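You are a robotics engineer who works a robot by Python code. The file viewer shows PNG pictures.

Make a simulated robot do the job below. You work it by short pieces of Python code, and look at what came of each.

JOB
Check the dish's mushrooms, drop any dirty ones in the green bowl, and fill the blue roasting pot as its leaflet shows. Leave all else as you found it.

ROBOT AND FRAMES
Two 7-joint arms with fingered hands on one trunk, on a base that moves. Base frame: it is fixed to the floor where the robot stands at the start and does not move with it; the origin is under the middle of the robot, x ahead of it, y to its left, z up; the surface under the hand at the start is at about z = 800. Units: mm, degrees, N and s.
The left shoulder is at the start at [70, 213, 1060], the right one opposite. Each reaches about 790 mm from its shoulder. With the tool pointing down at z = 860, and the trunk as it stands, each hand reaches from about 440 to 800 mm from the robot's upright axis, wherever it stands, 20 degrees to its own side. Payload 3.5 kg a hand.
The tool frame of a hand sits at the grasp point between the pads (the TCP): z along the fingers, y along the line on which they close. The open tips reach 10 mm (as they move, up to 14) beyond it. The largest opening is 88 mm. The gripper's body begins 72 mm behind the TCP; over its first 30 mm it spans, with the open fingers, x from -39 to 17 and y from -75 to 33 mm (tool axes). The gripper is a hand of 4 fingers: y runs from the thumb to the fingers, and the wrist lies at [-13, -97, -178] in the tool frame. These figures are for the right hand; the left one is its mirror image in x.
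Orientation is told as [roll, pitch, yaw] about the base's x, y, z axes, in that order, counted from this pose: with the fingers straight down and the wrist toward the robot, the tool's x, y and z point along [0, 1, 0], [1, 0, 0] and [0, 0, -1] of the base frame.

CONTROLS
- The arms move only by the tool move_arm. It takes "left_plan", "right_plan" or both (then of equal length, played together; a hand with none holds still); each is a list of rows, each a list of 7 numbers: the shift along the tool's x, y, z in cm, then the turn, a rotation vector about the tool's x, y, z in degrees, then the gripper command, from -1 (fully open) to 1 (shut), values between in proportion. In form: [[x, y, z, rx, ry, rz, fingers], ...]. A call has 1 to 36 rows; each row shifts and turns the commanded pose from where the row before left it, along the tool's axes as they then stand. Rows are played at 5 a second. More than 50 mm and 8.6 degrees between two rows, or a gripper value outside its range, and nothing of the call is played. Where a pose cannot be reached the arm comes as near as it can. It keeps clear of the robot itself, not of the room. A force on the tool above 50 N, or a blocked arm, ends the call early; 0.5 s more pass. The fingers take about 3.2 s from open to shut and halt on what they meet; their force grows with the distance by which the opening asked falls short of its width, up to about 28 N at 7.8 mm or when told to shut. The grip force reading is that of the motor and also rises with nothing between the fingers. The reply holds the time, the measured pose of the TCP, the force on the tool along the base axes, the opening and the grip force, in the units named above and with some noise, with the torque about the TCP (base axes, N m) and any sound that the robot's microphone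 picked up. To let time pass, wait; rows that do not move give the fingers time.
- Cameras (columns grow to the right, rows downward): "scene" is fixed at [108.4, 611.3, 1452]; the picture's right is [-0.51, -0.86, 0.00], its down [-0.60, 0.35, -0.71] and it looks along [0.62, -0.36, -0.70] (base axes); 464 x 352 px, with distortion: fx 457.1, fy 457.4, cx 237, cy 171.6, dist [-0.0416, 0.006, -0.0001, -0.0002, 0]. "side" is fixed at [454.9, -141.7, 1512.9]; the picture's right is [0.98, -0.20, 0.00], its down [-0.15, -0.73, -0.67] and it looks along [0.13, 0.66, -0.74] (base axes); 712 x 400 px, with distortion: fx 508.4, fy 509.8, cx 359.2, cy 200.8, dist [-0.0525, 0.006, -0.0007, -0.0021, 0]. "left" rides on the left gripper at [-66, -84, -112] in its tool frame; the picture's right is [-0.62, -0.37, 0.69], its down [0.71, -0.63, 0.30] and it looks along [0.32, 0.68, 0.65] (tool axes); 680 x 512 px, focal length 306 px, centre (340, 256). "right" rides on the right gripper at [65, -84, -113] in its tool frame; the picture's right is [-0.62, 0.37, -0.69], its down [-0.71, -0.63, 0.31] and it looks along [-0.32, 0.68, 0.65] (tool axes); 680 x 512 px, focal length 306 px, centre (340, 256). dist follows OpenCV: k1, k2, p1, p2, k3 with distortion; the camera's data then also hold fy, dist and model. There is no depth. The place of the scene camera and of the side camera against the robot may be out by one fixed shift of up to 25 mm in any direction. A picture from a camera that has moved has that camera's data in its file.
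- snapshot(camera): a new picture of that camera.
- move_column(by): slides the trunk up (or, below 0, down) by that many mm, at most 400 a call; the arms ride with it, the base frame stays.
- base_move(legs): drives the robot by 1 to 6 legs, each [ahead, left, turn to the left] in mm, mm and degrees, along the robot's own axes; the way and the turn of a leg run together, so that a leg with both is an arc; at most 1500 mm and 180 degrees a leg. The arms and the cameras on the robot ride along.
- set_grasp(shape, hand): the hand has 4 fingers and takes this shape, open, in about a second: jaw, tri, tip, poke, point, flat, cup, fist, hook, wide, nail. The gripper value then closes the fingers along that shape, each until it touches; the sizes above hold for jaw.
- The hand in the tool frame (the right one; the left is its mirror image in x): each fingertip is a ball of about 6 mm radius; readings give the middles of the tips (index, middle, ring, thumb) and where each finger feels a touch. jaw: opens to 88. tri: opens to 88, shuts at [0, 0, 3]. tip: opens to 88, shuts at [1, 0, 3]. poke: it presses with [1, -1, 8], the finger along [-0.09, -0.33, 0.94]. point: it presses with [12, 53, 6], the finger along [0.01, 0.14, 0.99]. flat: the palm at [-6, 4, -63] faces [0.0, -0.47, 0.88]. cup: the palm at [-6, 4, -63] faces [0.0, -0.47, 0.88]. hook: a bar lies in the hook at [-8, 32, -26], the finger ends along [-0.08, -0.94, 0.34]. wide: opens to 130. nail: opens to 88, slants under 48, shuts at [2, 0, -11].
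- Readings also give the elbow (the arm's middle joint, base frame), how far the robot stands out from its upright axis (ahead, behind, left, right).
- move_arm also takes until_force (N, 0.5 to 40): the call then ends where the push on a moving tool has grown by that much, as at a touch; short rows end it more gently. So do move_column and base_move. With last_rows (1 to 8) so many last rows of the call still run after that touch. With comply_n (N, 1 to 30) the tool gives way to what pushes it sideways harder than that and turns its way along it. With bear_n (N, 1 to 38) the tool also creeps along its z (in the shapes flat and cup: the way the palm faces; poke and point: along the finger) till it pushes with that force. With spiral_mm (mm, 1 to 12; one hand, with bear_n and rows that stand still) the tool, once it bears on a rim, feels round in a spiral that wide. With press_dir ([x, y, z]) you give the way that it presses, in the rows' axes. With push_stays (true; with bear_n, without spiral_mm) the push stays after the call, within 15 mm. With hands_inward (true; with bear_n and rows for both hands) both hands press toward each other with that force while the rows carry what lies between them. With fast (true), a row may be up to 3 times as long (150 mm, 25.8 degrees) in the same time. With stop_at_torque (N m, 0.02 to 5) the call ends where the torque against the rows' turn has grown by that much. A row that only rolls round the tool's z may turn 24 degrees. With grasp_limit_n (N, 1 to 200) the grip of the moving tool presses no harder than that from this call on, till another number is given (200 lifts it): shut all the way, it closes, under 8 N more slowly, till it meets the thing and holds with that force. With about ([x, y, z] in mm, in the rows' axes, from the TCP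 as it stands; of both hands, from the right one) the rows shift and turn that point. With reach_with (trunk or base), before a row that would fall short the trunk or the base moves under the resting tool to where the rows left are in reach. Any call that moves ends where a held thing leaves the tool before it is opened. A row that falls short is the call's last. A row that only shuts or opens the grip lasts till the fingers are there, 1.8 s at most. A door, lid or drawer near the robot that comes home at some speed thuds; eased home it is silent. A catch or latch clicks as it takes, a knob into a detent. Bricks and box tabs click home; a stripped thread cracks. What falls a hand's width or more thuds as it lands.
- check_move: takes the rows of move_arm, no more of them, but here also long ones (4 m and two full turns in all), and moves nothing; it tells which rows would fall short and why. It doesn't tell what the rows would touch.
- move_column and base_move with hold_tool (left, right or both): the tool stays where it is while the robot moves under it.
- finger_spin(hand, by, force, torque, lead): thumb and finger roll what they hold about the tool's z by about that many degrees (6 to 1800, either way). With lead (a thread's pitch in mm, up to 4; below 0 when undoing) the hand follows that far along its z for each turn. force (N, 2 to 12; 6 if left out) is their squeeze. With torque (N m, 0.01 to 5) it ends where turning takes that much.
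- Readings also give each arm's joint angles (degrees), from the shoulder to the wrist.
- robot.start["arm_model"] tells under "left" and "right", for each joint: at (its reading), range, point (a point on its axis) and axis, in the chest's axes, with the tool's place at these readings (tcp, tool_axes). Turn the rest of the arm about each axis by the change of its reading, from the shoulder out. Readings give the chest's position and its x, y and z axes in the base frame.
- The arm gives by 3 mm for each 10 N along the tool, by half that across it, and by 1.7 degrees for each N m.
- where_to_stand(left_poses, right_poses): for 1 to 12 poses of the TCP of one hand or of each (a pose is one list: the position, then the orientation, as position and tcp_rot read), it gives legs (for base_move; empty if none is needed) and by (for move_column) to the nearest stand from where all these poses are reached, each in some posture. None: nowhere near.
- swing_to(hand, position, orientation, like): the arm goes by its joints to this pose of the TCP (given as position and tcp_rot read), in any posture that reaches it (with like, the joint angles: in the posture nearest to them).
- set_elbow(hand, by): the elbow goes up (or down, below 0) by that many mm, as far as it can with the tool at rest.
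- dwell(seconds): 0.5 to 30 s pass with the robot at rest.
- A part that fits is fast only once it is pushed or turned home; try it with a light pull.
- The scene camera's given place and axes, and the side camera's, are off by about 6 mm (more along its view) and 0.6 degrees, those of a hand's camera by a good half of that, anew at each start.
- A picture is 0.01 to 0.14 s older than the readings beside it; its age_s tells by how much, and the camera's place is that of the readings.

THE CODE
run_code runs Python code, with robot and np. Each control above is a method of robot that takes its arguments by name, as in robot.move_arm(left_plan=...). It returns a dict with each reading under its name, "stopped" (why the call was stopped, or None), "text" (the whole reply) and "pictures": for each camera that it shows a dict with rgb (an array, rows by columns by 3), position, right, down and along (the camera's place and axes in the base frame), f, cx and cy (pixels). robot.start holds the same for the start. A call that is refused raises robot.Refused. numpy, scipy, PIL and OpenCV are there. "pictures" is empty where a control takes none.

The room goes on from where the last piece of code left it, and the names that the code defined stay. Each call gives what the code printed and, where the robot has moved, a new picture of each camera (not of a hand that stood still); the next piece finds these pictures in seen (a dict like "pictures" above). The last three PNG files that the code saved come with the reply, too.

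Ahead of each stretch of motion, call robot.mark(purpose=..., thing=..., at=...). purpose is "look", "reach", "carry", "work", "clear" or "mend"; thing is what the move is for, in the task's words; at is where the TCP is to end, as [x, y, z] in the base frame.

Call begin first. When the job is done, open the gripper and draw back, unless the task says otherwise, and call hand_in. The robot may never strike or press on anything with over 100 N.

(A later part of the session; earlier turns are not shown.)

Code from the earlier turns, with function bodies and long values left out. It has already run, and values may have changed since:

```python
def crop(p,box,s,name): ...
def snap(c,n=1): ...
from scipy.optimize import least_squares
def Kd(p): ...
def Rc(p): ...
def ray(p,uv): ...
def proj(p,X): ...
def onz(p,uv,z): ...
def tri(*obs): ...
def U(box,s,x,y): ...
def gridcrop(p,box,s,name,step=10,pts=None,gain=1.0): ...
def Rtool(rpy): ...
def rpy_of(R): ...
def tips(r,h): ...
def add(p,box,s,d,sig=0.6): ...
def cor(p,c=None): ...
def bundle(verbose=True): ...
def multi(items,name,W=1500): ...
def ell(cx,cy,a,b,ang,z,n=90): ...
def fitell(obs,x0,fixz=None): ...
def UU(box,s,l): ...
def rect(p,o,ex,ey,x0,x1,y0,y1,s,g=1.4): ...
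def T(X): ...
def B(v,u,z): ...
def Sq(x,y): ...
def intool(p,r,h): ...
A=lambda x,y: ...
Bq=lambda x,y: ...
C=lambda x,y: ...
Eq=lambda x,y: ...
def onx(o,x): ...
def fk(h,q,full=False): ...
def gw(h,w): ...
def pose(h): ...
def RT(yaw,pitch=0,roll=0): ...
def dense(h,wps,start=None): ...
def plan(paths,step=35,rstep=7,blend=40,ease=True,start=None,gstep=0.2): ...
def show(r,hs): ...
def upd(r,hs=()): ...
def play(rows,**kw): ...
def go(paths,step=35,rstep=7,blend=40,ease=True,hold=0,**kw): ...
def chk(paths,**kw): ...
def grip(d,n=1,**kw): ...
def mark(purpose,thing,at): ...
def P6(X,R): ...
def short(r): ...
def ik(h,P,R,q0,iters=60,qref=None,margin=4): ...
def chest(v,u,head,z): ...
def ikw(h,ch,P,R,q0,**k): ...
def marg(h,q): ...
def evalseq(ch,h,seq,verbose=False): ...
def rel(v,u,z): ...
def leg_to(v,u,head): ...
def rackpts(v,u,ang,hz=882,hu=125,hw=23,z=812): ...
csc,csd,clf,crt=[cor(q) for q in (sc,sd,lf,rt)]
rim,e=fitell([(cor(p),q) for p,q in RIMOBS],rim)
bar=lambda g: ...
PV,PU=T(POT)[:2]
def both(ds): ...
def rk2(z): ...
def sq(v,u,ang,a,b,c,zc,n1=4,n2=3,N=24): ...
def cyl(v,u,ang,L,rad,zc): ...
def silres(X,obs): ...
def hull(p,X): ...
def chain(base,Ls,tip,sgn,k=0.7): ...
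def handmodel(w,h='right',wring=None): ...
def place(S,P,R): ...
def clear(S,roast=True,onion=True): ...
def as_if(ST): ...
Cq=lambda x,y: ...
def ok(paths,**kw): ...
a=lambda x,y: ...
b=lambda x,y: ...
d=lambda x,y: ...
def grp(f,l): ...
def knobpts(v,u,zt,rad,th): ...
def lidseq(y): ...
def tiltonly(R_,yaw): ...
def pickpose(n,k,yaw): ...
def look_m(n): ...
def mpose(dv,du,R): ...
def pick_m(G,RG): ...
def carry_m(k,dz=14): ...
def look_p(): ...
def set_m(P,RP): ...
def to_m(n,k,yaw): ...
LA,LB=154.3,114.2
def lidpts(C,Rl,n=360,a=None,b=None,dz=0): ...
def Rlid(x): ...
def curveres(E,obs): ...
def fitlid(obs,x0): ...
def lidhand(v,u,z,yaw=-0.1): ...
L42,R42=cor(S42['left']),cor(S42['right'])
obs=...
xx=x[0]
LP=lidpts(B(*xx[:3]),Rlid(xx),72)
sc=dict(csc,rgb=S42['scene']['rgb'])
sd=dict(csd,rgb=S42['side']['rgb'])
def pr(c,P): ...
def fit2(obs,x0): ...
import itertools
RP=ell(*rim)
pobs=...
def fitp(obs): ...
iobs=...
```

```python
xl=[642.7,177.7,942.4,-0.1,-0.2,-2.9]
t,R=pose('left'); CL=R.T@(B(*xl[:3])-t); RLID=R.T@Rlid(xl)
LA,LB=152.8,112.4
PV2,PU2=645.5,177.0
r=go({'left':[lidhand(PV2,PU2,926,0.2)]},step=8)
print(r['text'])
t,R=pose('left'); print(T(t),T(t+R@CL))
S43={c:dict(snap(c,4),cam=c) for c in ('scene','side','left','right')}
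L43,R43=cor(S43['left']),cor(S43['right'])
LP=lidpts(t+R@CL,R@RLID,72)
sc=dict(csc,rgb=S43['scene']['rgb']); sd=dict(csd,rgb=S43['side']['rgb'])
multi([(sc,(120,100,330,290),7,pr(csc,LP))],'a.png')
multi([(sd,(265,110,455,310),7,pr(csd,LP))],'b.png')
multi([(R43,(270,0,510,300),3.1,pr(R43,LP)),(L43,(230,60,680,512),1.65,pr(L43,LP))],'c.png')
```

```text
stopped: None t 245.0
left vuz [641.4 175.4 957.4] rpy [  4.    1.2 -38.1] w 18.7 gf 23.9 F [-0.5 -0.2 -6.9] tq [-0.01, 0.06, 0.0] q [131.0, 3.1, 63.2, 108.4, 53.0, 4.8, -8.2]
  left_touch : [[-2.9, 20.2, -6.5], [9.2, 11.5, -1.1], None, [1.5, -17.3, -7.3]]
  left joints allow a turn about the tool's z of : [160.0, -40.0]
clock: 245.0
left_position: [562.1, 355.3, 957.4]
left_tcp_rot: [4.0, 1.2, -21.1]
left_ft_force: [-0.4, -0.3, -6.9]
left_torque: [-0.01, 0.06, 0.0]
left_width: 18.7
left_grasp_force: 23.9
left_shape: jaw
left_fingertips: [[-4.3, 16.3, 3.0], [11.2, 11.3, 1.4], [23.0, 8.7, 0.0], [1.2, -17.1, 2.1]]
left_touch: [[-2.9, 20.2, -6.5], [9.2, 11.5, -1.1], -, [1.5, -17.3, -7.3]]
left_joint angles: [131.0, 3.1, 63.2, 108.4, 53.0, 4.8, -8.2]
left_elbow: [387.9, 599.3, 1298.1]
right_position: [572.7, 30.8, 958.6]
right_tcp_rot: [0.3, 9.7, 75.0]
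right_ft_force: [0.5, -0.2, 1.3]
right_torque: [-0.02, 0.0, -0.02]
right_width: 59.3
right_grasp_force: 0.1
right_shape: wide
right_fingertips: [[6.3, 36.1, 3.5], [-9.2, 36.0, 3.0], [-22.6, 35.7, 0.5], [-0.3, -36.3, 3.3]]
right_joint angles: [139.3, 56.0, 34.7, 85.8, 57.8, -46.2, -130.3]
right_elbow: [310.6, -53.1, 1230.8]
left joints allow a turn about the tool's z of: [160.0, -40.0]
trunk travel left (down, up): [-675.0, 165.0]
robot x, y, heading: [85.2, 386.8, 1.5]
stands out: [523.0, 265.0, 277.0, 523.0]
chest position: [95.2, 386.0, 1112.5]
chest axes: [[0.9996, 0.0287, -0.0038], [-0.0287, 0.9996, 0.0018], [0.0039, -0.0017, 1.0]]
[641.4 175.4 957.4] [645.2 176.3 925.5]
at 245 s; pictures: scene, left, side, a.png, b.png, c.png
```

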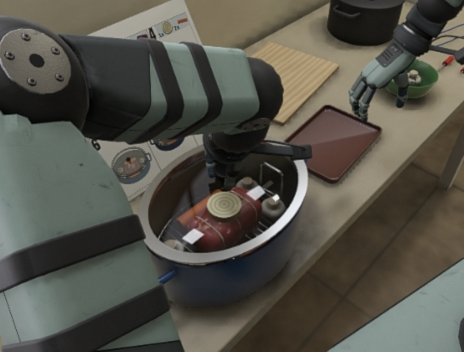

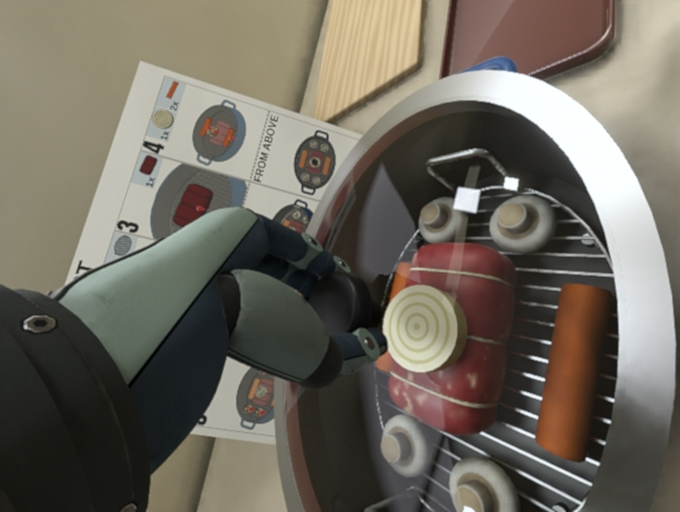

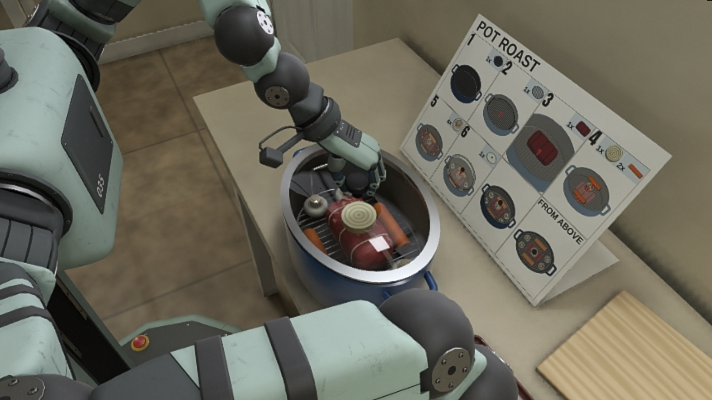

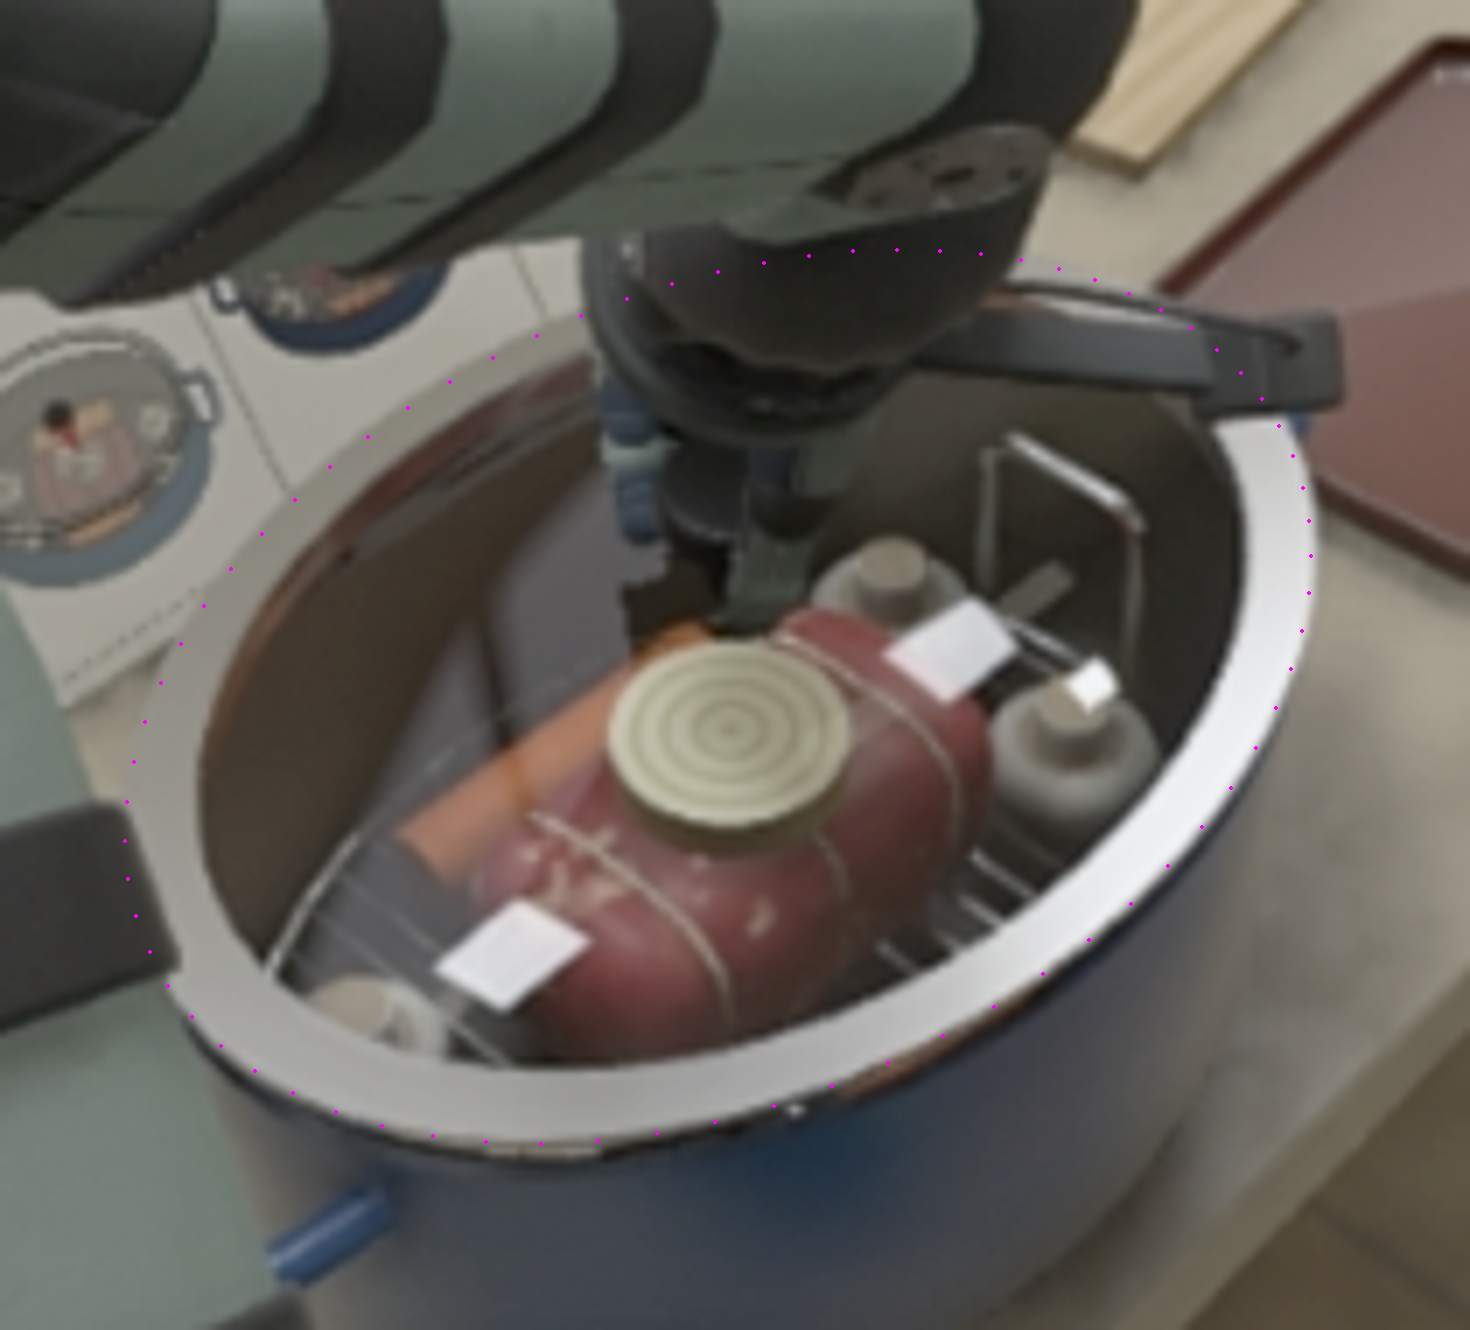

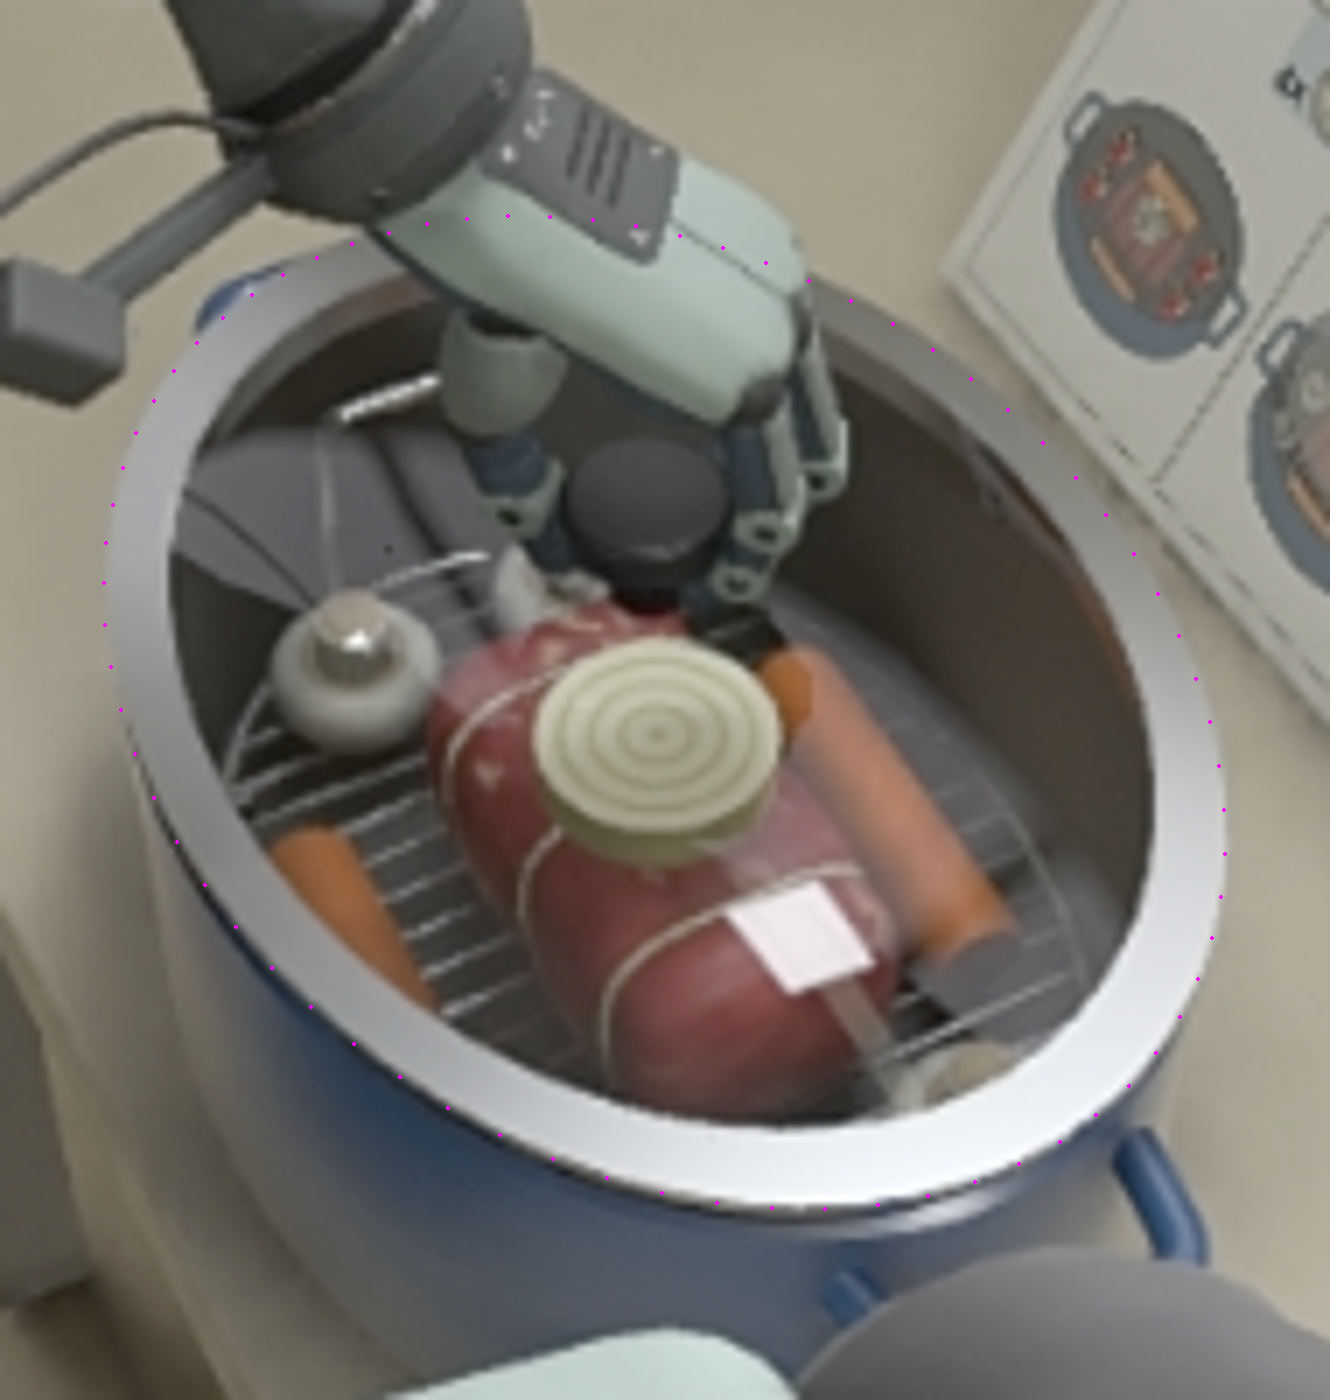

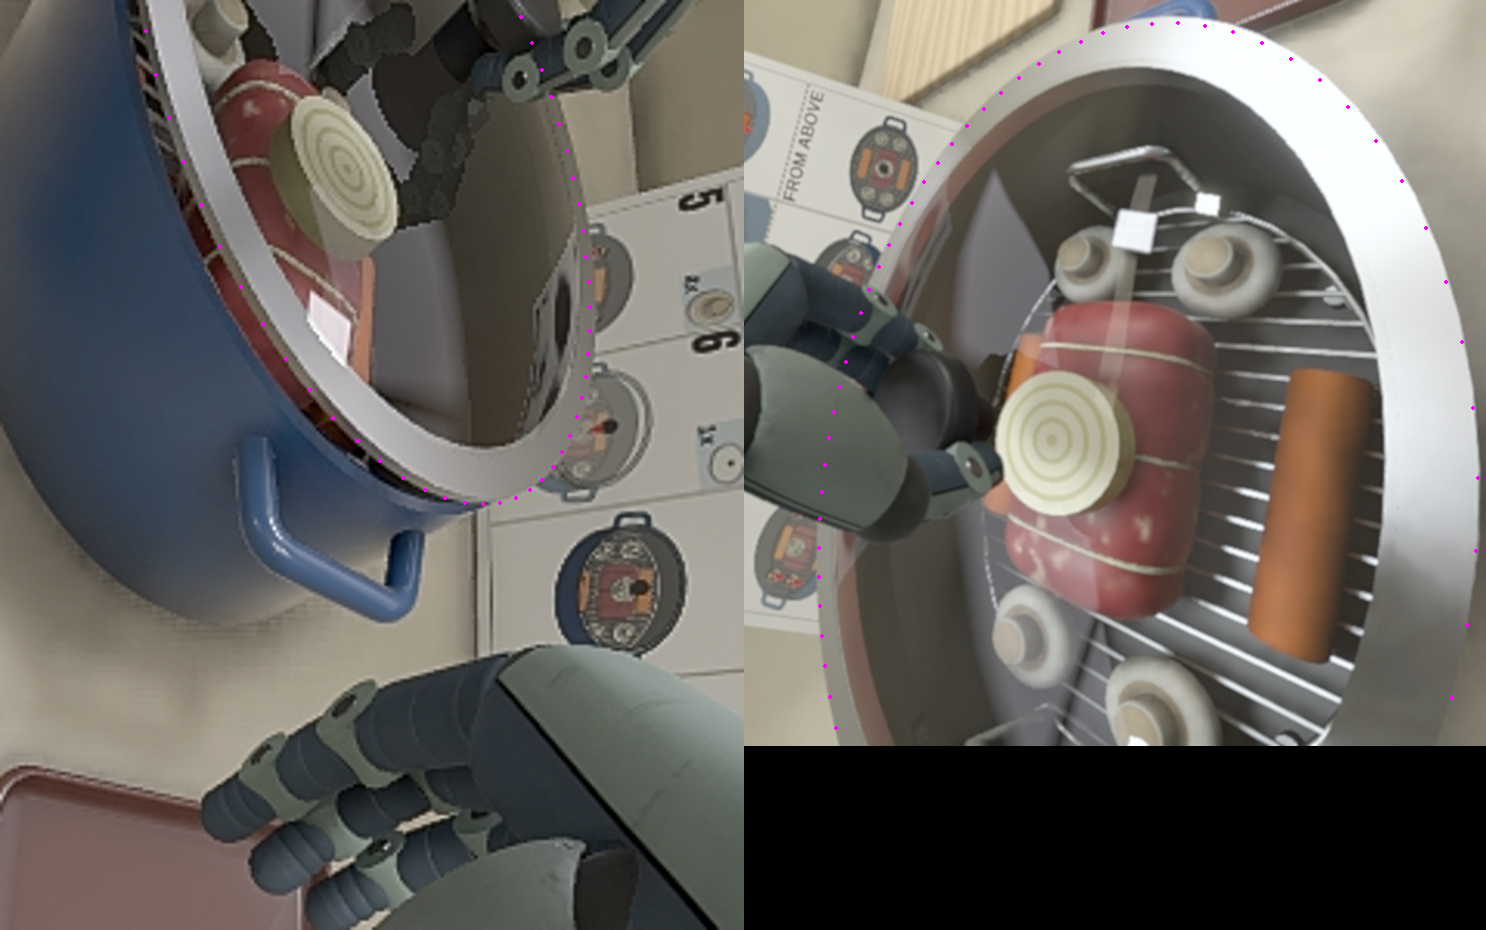

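```python
r=go({'left':[lidhand(PV2,PU2,909,0.2)]},step=2.2,ease=False,until_force=5)
print(r['text'][:600])
t,R=pose('left'); print(T(t),T(t+R@CL))
S44={c:dict(snap(c,4),cam=c) for c in ('scene','side','left','right')}
L44,R44=cor(S44['left']),cor(S44['right'])
LP=lidpts(t+R@CL,R@RLID,72)
sc=dict(csc,rgb=S44['scene']['rgb']); sd=dict(csd,rgb=S44['side']['rgb'])
multi([(sc,(120,100,330,290),3.5,pr(csc,LP)),(sd,(265,110,455,310),3.5,pr(csd,LP))],'a.png')
multi([(R44,(270,0,510,220),6)],'b.png')
multi([(R44,(270,0,510,300),3.1,pr(R44,LP)),(L44,(230,60,680,512),1.65,pr(L44,LP))],'c.png')
```

```text
stopped: stopped in row 8 (left hand): the force on the tool changed by as much as was asked; the commanded pose now lies on the row's line, as far along as the tool got t 247.2
left vuz [640.7 177.2 946.3] rpy [  4.1   1.2 -38.1] w 18.6 gf 24.1 F [-0.6  0.5 -6.3] tq [0.03, 0.02, -0.01] q [129.8, 2.6, 62.2, 108.8, 52.4, 6.4, -7.9]
  left_touch : [[-3.4, 19.0, -7.4], [8.3, 10.9, 1.3], None, [1.3, -17.5, -6.9]]
  left joints allow a turn about the tool's z of : [160.0, -40.0]
  stopped in row 8 (left hand) : the force on the tool changed by as much as was asked; the commanded pose now lies on the row's line, as far along as the tool got
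clock: 247.2
left_position: [560.9, 356.8, 946.3]
left_tcp_rot: [4.1, 1.2, -21.1]
left_ft_force: [-0.7, 0.3, -6.3]
left_torque: [0.03, 0.02, -0.01]
left_width: 18.6
left_grasp_force: 24.1
left_shape: jaw
left_fingertips: [[-4.2, 14.7, 2.6], [10.3, 11.5, 2.2], [23.0, 8.7, 0.0], [1.2, -17.1, 2.1]]
left_touch: [[-3.4, 19.0, -7.4], [8.3, 10.9, 1.3], -, [1.3, -17.5, -6.9]]
left_joint angles: [129.8, 2.6, 62.2, 108.8, 52.4, 6.4, -7.9]
left_elbow: [393.5, 595.6, 1290.7]
right_position: [572.8, 30.8, 958.5]
right_tcp_rot: [0.3, 9.7, 75.0]
right_ft_force: [-0.4, 0.6, -0.5]
right_torque: [0.03, 0.0, -0.
[640.7 177.2 946.3] [644.5 178.1 914.4]
at 247 s; pictures: scene, left, side, a.png, b.png, c.png
```

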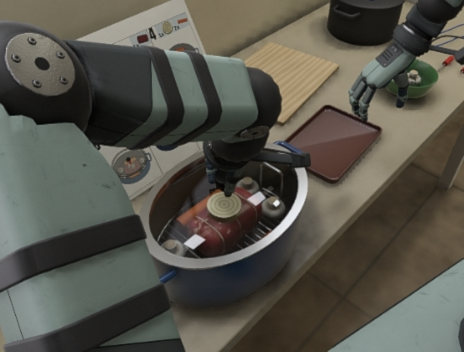

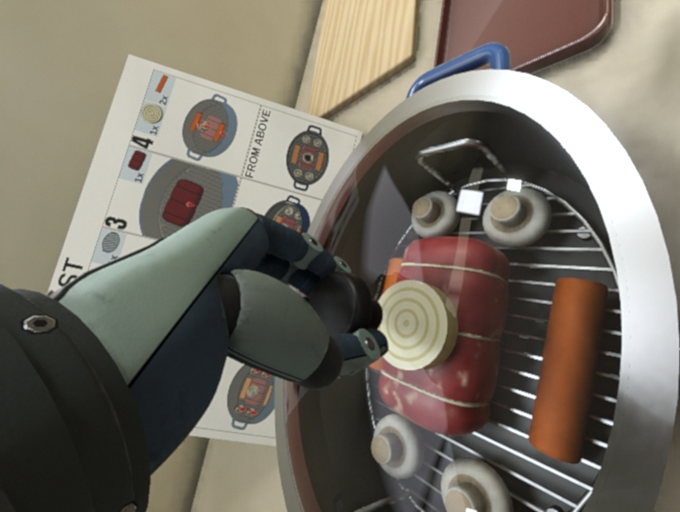

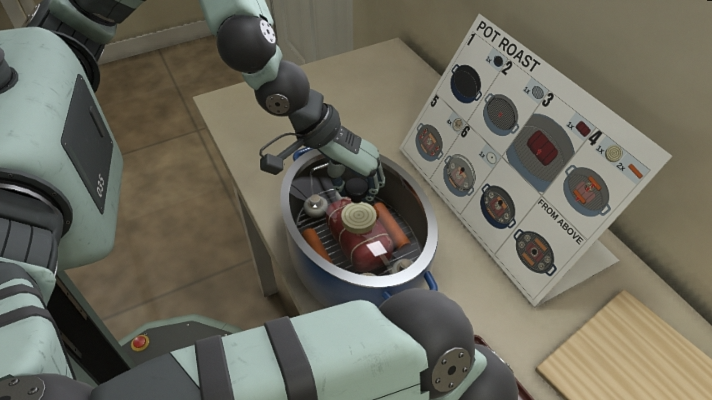

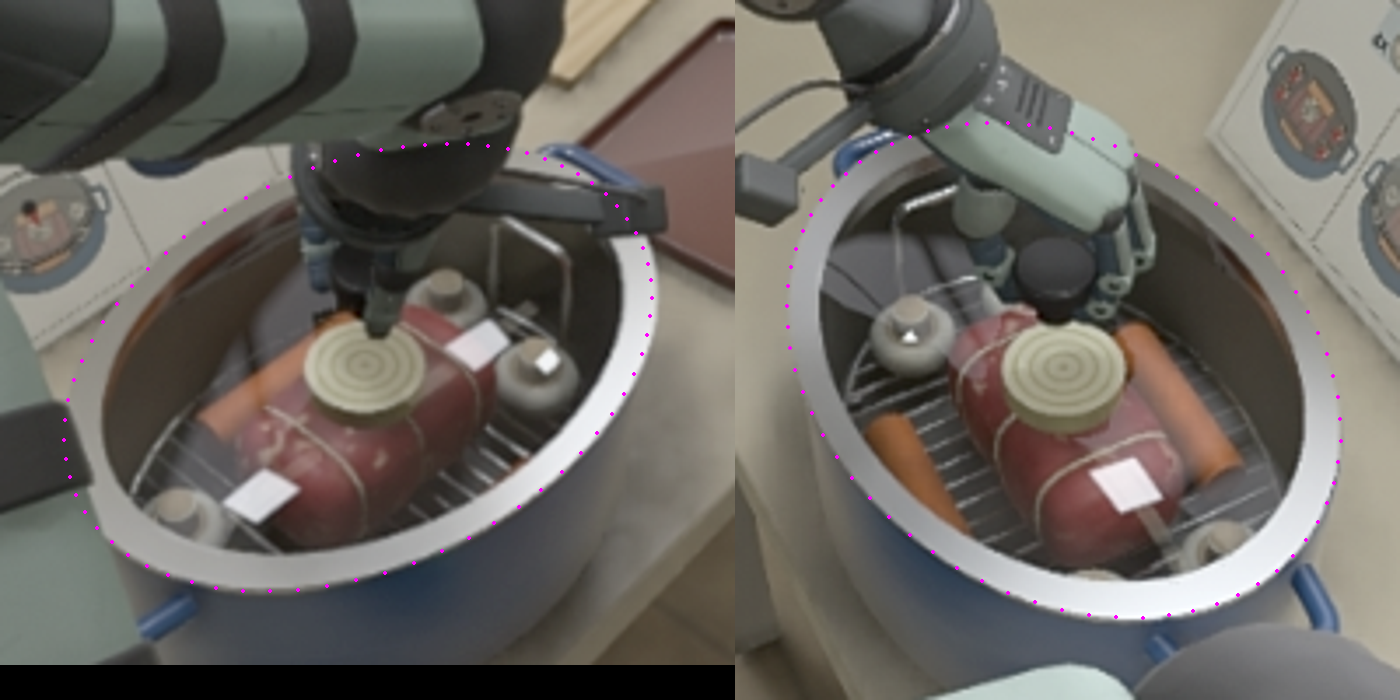

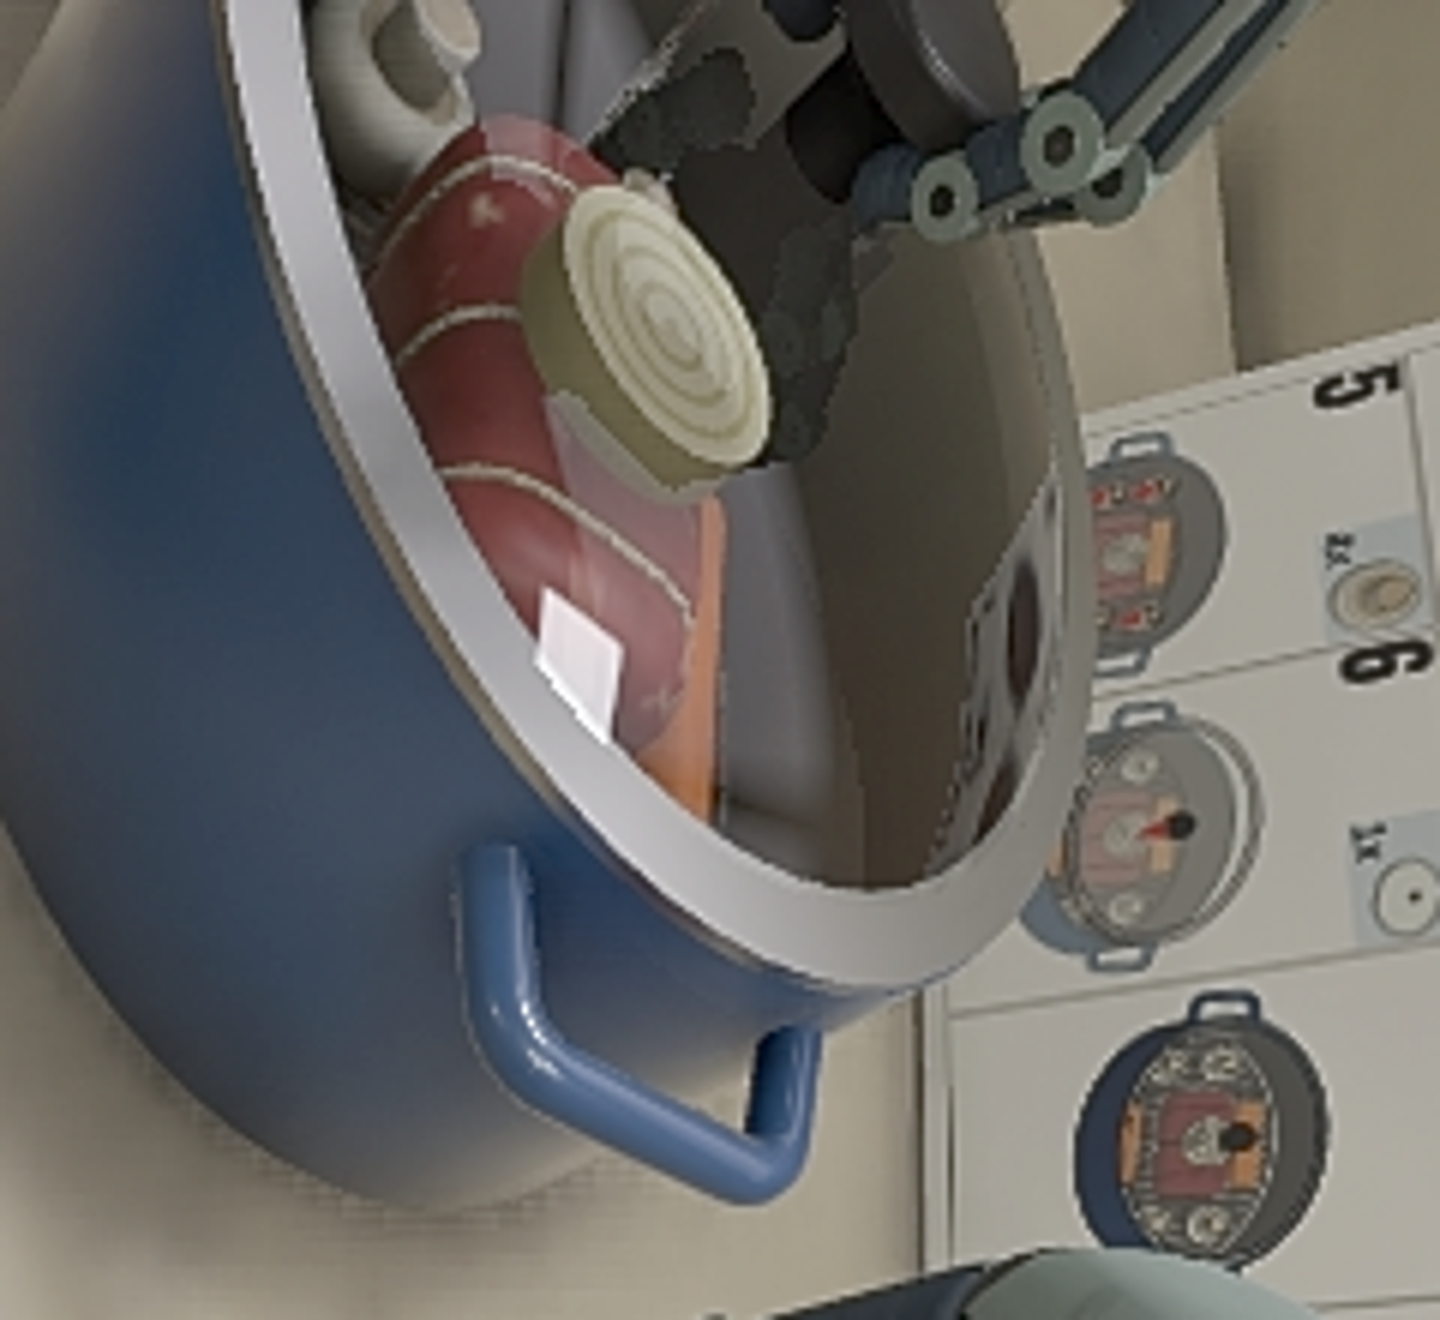

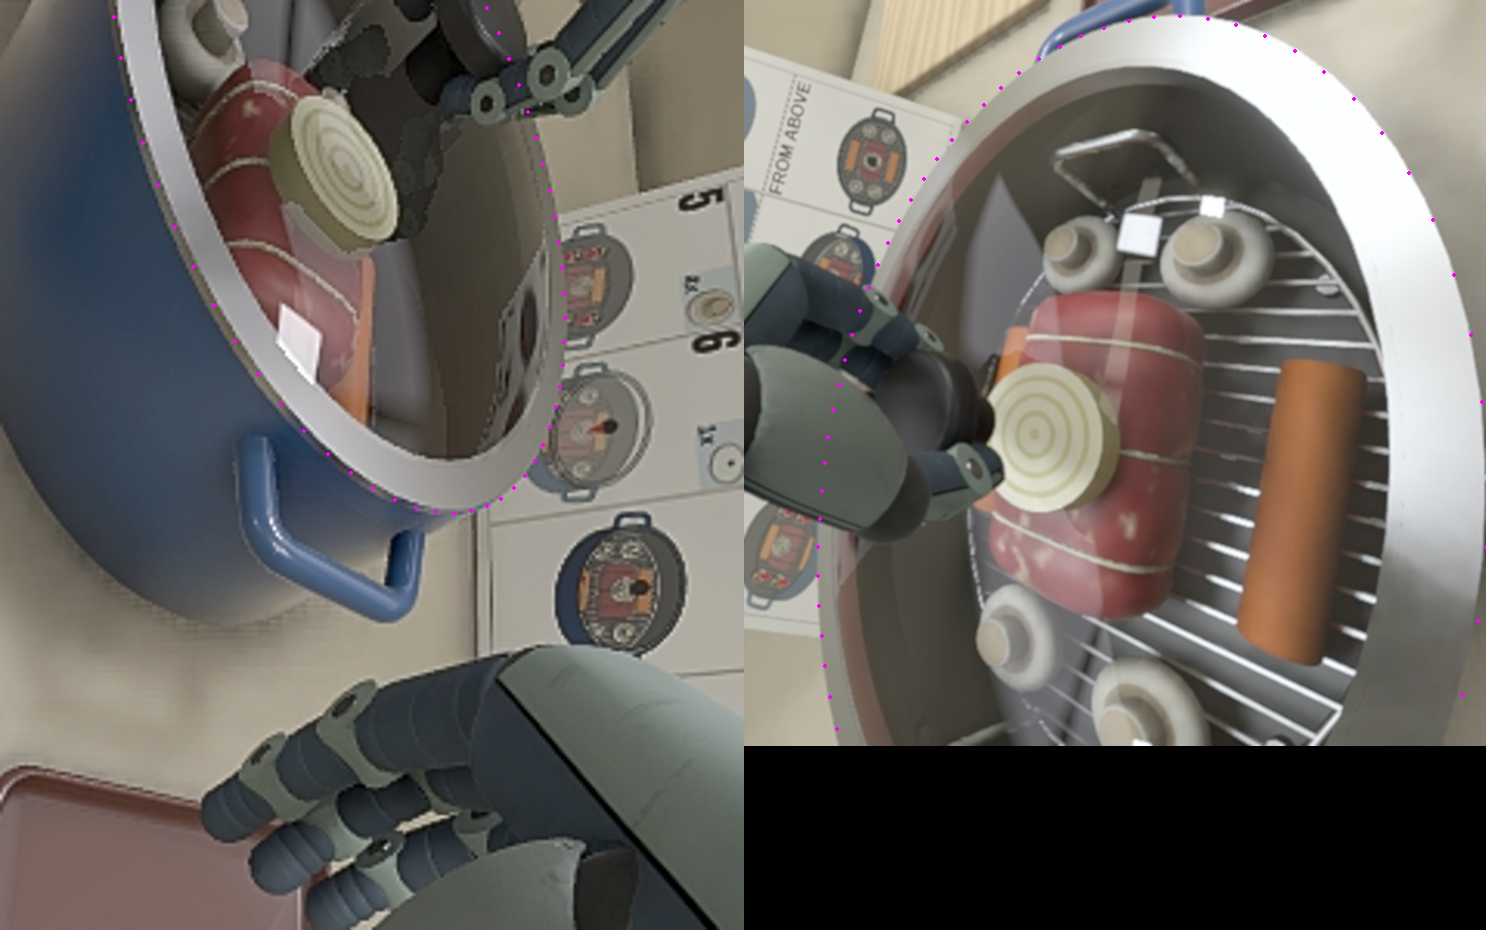

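```python
t,R=pose('left')
for E in [(B(560,400,1020),RT(-20,0,0)),(B(600,420,1020),RT(-20,0,0)),(B(620,480,1000),RT(-20,0,0))]:
    print(ok({'left':[(t+[0,0,60],R),E]},step=[18,35],blend=30))
```

```text
12 left hand would fall short: row 10, 11, 12 (row 10: joint 4 at its end (1 is at the shoulder); short by 14.0 mm and 1.0 degrees; the last pose is in reach with the trunk 
12 left hand would fall short: row 11, 12 (row 11: joint 4 at its end (1 is at the shoulder); short by 23.0 mm and 2.0 degrees; the last pose is in reach with the trunk move
14 left hand would fall short: row 12, 13, 14 (row 12: joint 4 at its end (1 is at the shoulder); short by 19.0 mm and 1.0 degrees; the last pose is in reach with the trunk 
at 247 s; pictures: scene, side
```

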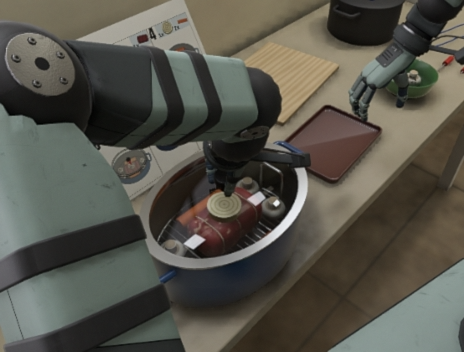

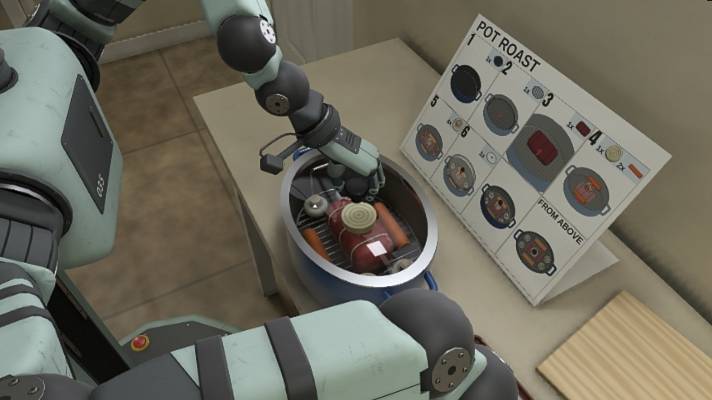

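```python
t,R=pose('left')
for v,u,z,yw in [(600,200,1090,-38),(600,240,1080,-38),(620,300,1070,-38),(640,400,1040,-38),(620,400,1040,-50),(640,430,1020,-38),(580,180,1080,-38)]:
    print(v,u,z,yw,ok({'left':[(t+[0,0,60],R),(B(v,u,z),RT(yw,0,0))]},step=[18,35],blend=30))
```

```text
600 200 1090 -38 8 every row is in reach
600 240 1080 -38 8 every row is in reach
620 300 1070 -38 9 every row is in reach
640 400 1040 -38 11 every row is in reach
620 400 1040 -50 11 every row is in reach
640 430 1020 -38 12 every row is in reach
580 180 1080 -38 8 every row is in reach
at 247 s; pictures: scene, side
```

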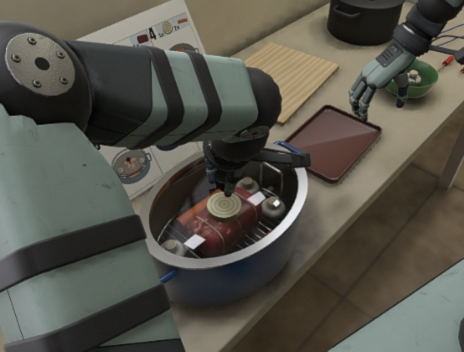

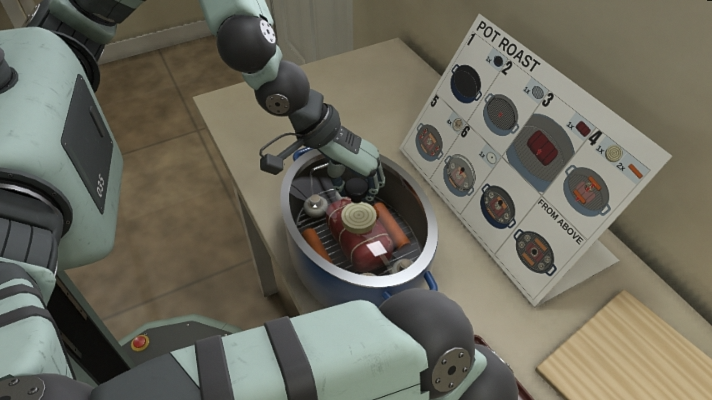

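```python
E=B(600,230,1080)
mark('clear','lid of the blue roasting pot',E)
r=grip({'left':64})
t,R=pose('left')
print(r['left_width'],r['left_ft_force'])
if r['left_width']>55 and not short(r):
    r=go({'left':[(t+[0,0,60],R),(E,RT(-38,0,0))]},step=[18,35],blend=30)
    print(r['text'][:400])
S45={c:dict(snap(c,4),cam=c) for c in ('scene','side','left','right')}
L45,R45=cor(S45['left']),cor(S45['right'])
LP=lidpts(B(PV2,PU2,913.5),Rlid([0,0,0,0,0,0.2]),72)
sc=dict(csc,rgb=S45['scene']['rgb']); sd=dict(csd,rgb=S45['side']['rgb'])
multi([(sc,(120,100,330,290),3.5,pr(csc,LP)),(sd,(265,110,455,310),3.5,pr(csd,LP))],'a.png')
multi([(R45,(0,0,680,512),2.1)],'b.png')
multi([(L45,(0,0,680,512),2.1)],'c.png')
```

```text
stopped: None t 248.9
left vuz [641.1 177.3 946.5] rpy [  4.    1.  -38.1] w 62.0 gf 0.1 F [-0.1  0.2 -0.4] tq [0.01, 0.02, -0.01] q [129.8, 2.7, 62.1, 108.7, 52.2, 6.5, -8.0]
  left_mean force : [-0.11, -0.05, -1.12]
  right_mean force : [-0.19, -0.11, 0.02]
  left joints allow a turn about the tool's z of : [160.0, -40.0]
62.0 [-0.2, 0.2, -0.4]
stopped: None t 251.0
left vuz [ 599.2  228.2 1079.5] rpy [ -0.1   0.2 -37.9] w 62.7 gf 0.1 F [ 0.3  0.3 -0.2] tq [0.02, 0.03, 0.02] q [147.1, 18.3, 73.2, 118.4, 58.1, -11.6, -6.0]
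  left joints allow a turn about the tool's z of : [180.0, -70.0]
clock: 251.0
left_position: [506.3, 393.4, 1079.5]
left_tcp_rot: [-0.1, 0.2, -20.9]
left_ft_force: [0.2, 0.4, -0.2]
left_torque: [0.02, 0.03, 0.02]
left_width: 62.7
left_grasp_force: 0.1
left_shape: jaw
left_fingertips: [[-4.9, 37.4, 3.5], [9.0, 38.6, 3.0], [23.6, 39.2, 0.4], [0.5, -38.5, 1.9]]
left_joint angles: [147.1, 18.3, 73.2, 118.4, 58.1, -11.6, -6.0]
left_elbow: [316.6, 673.4, 1352.8]
righ
at 251 s; pictures: scene, left, side, a.png, b.png, c.png
```

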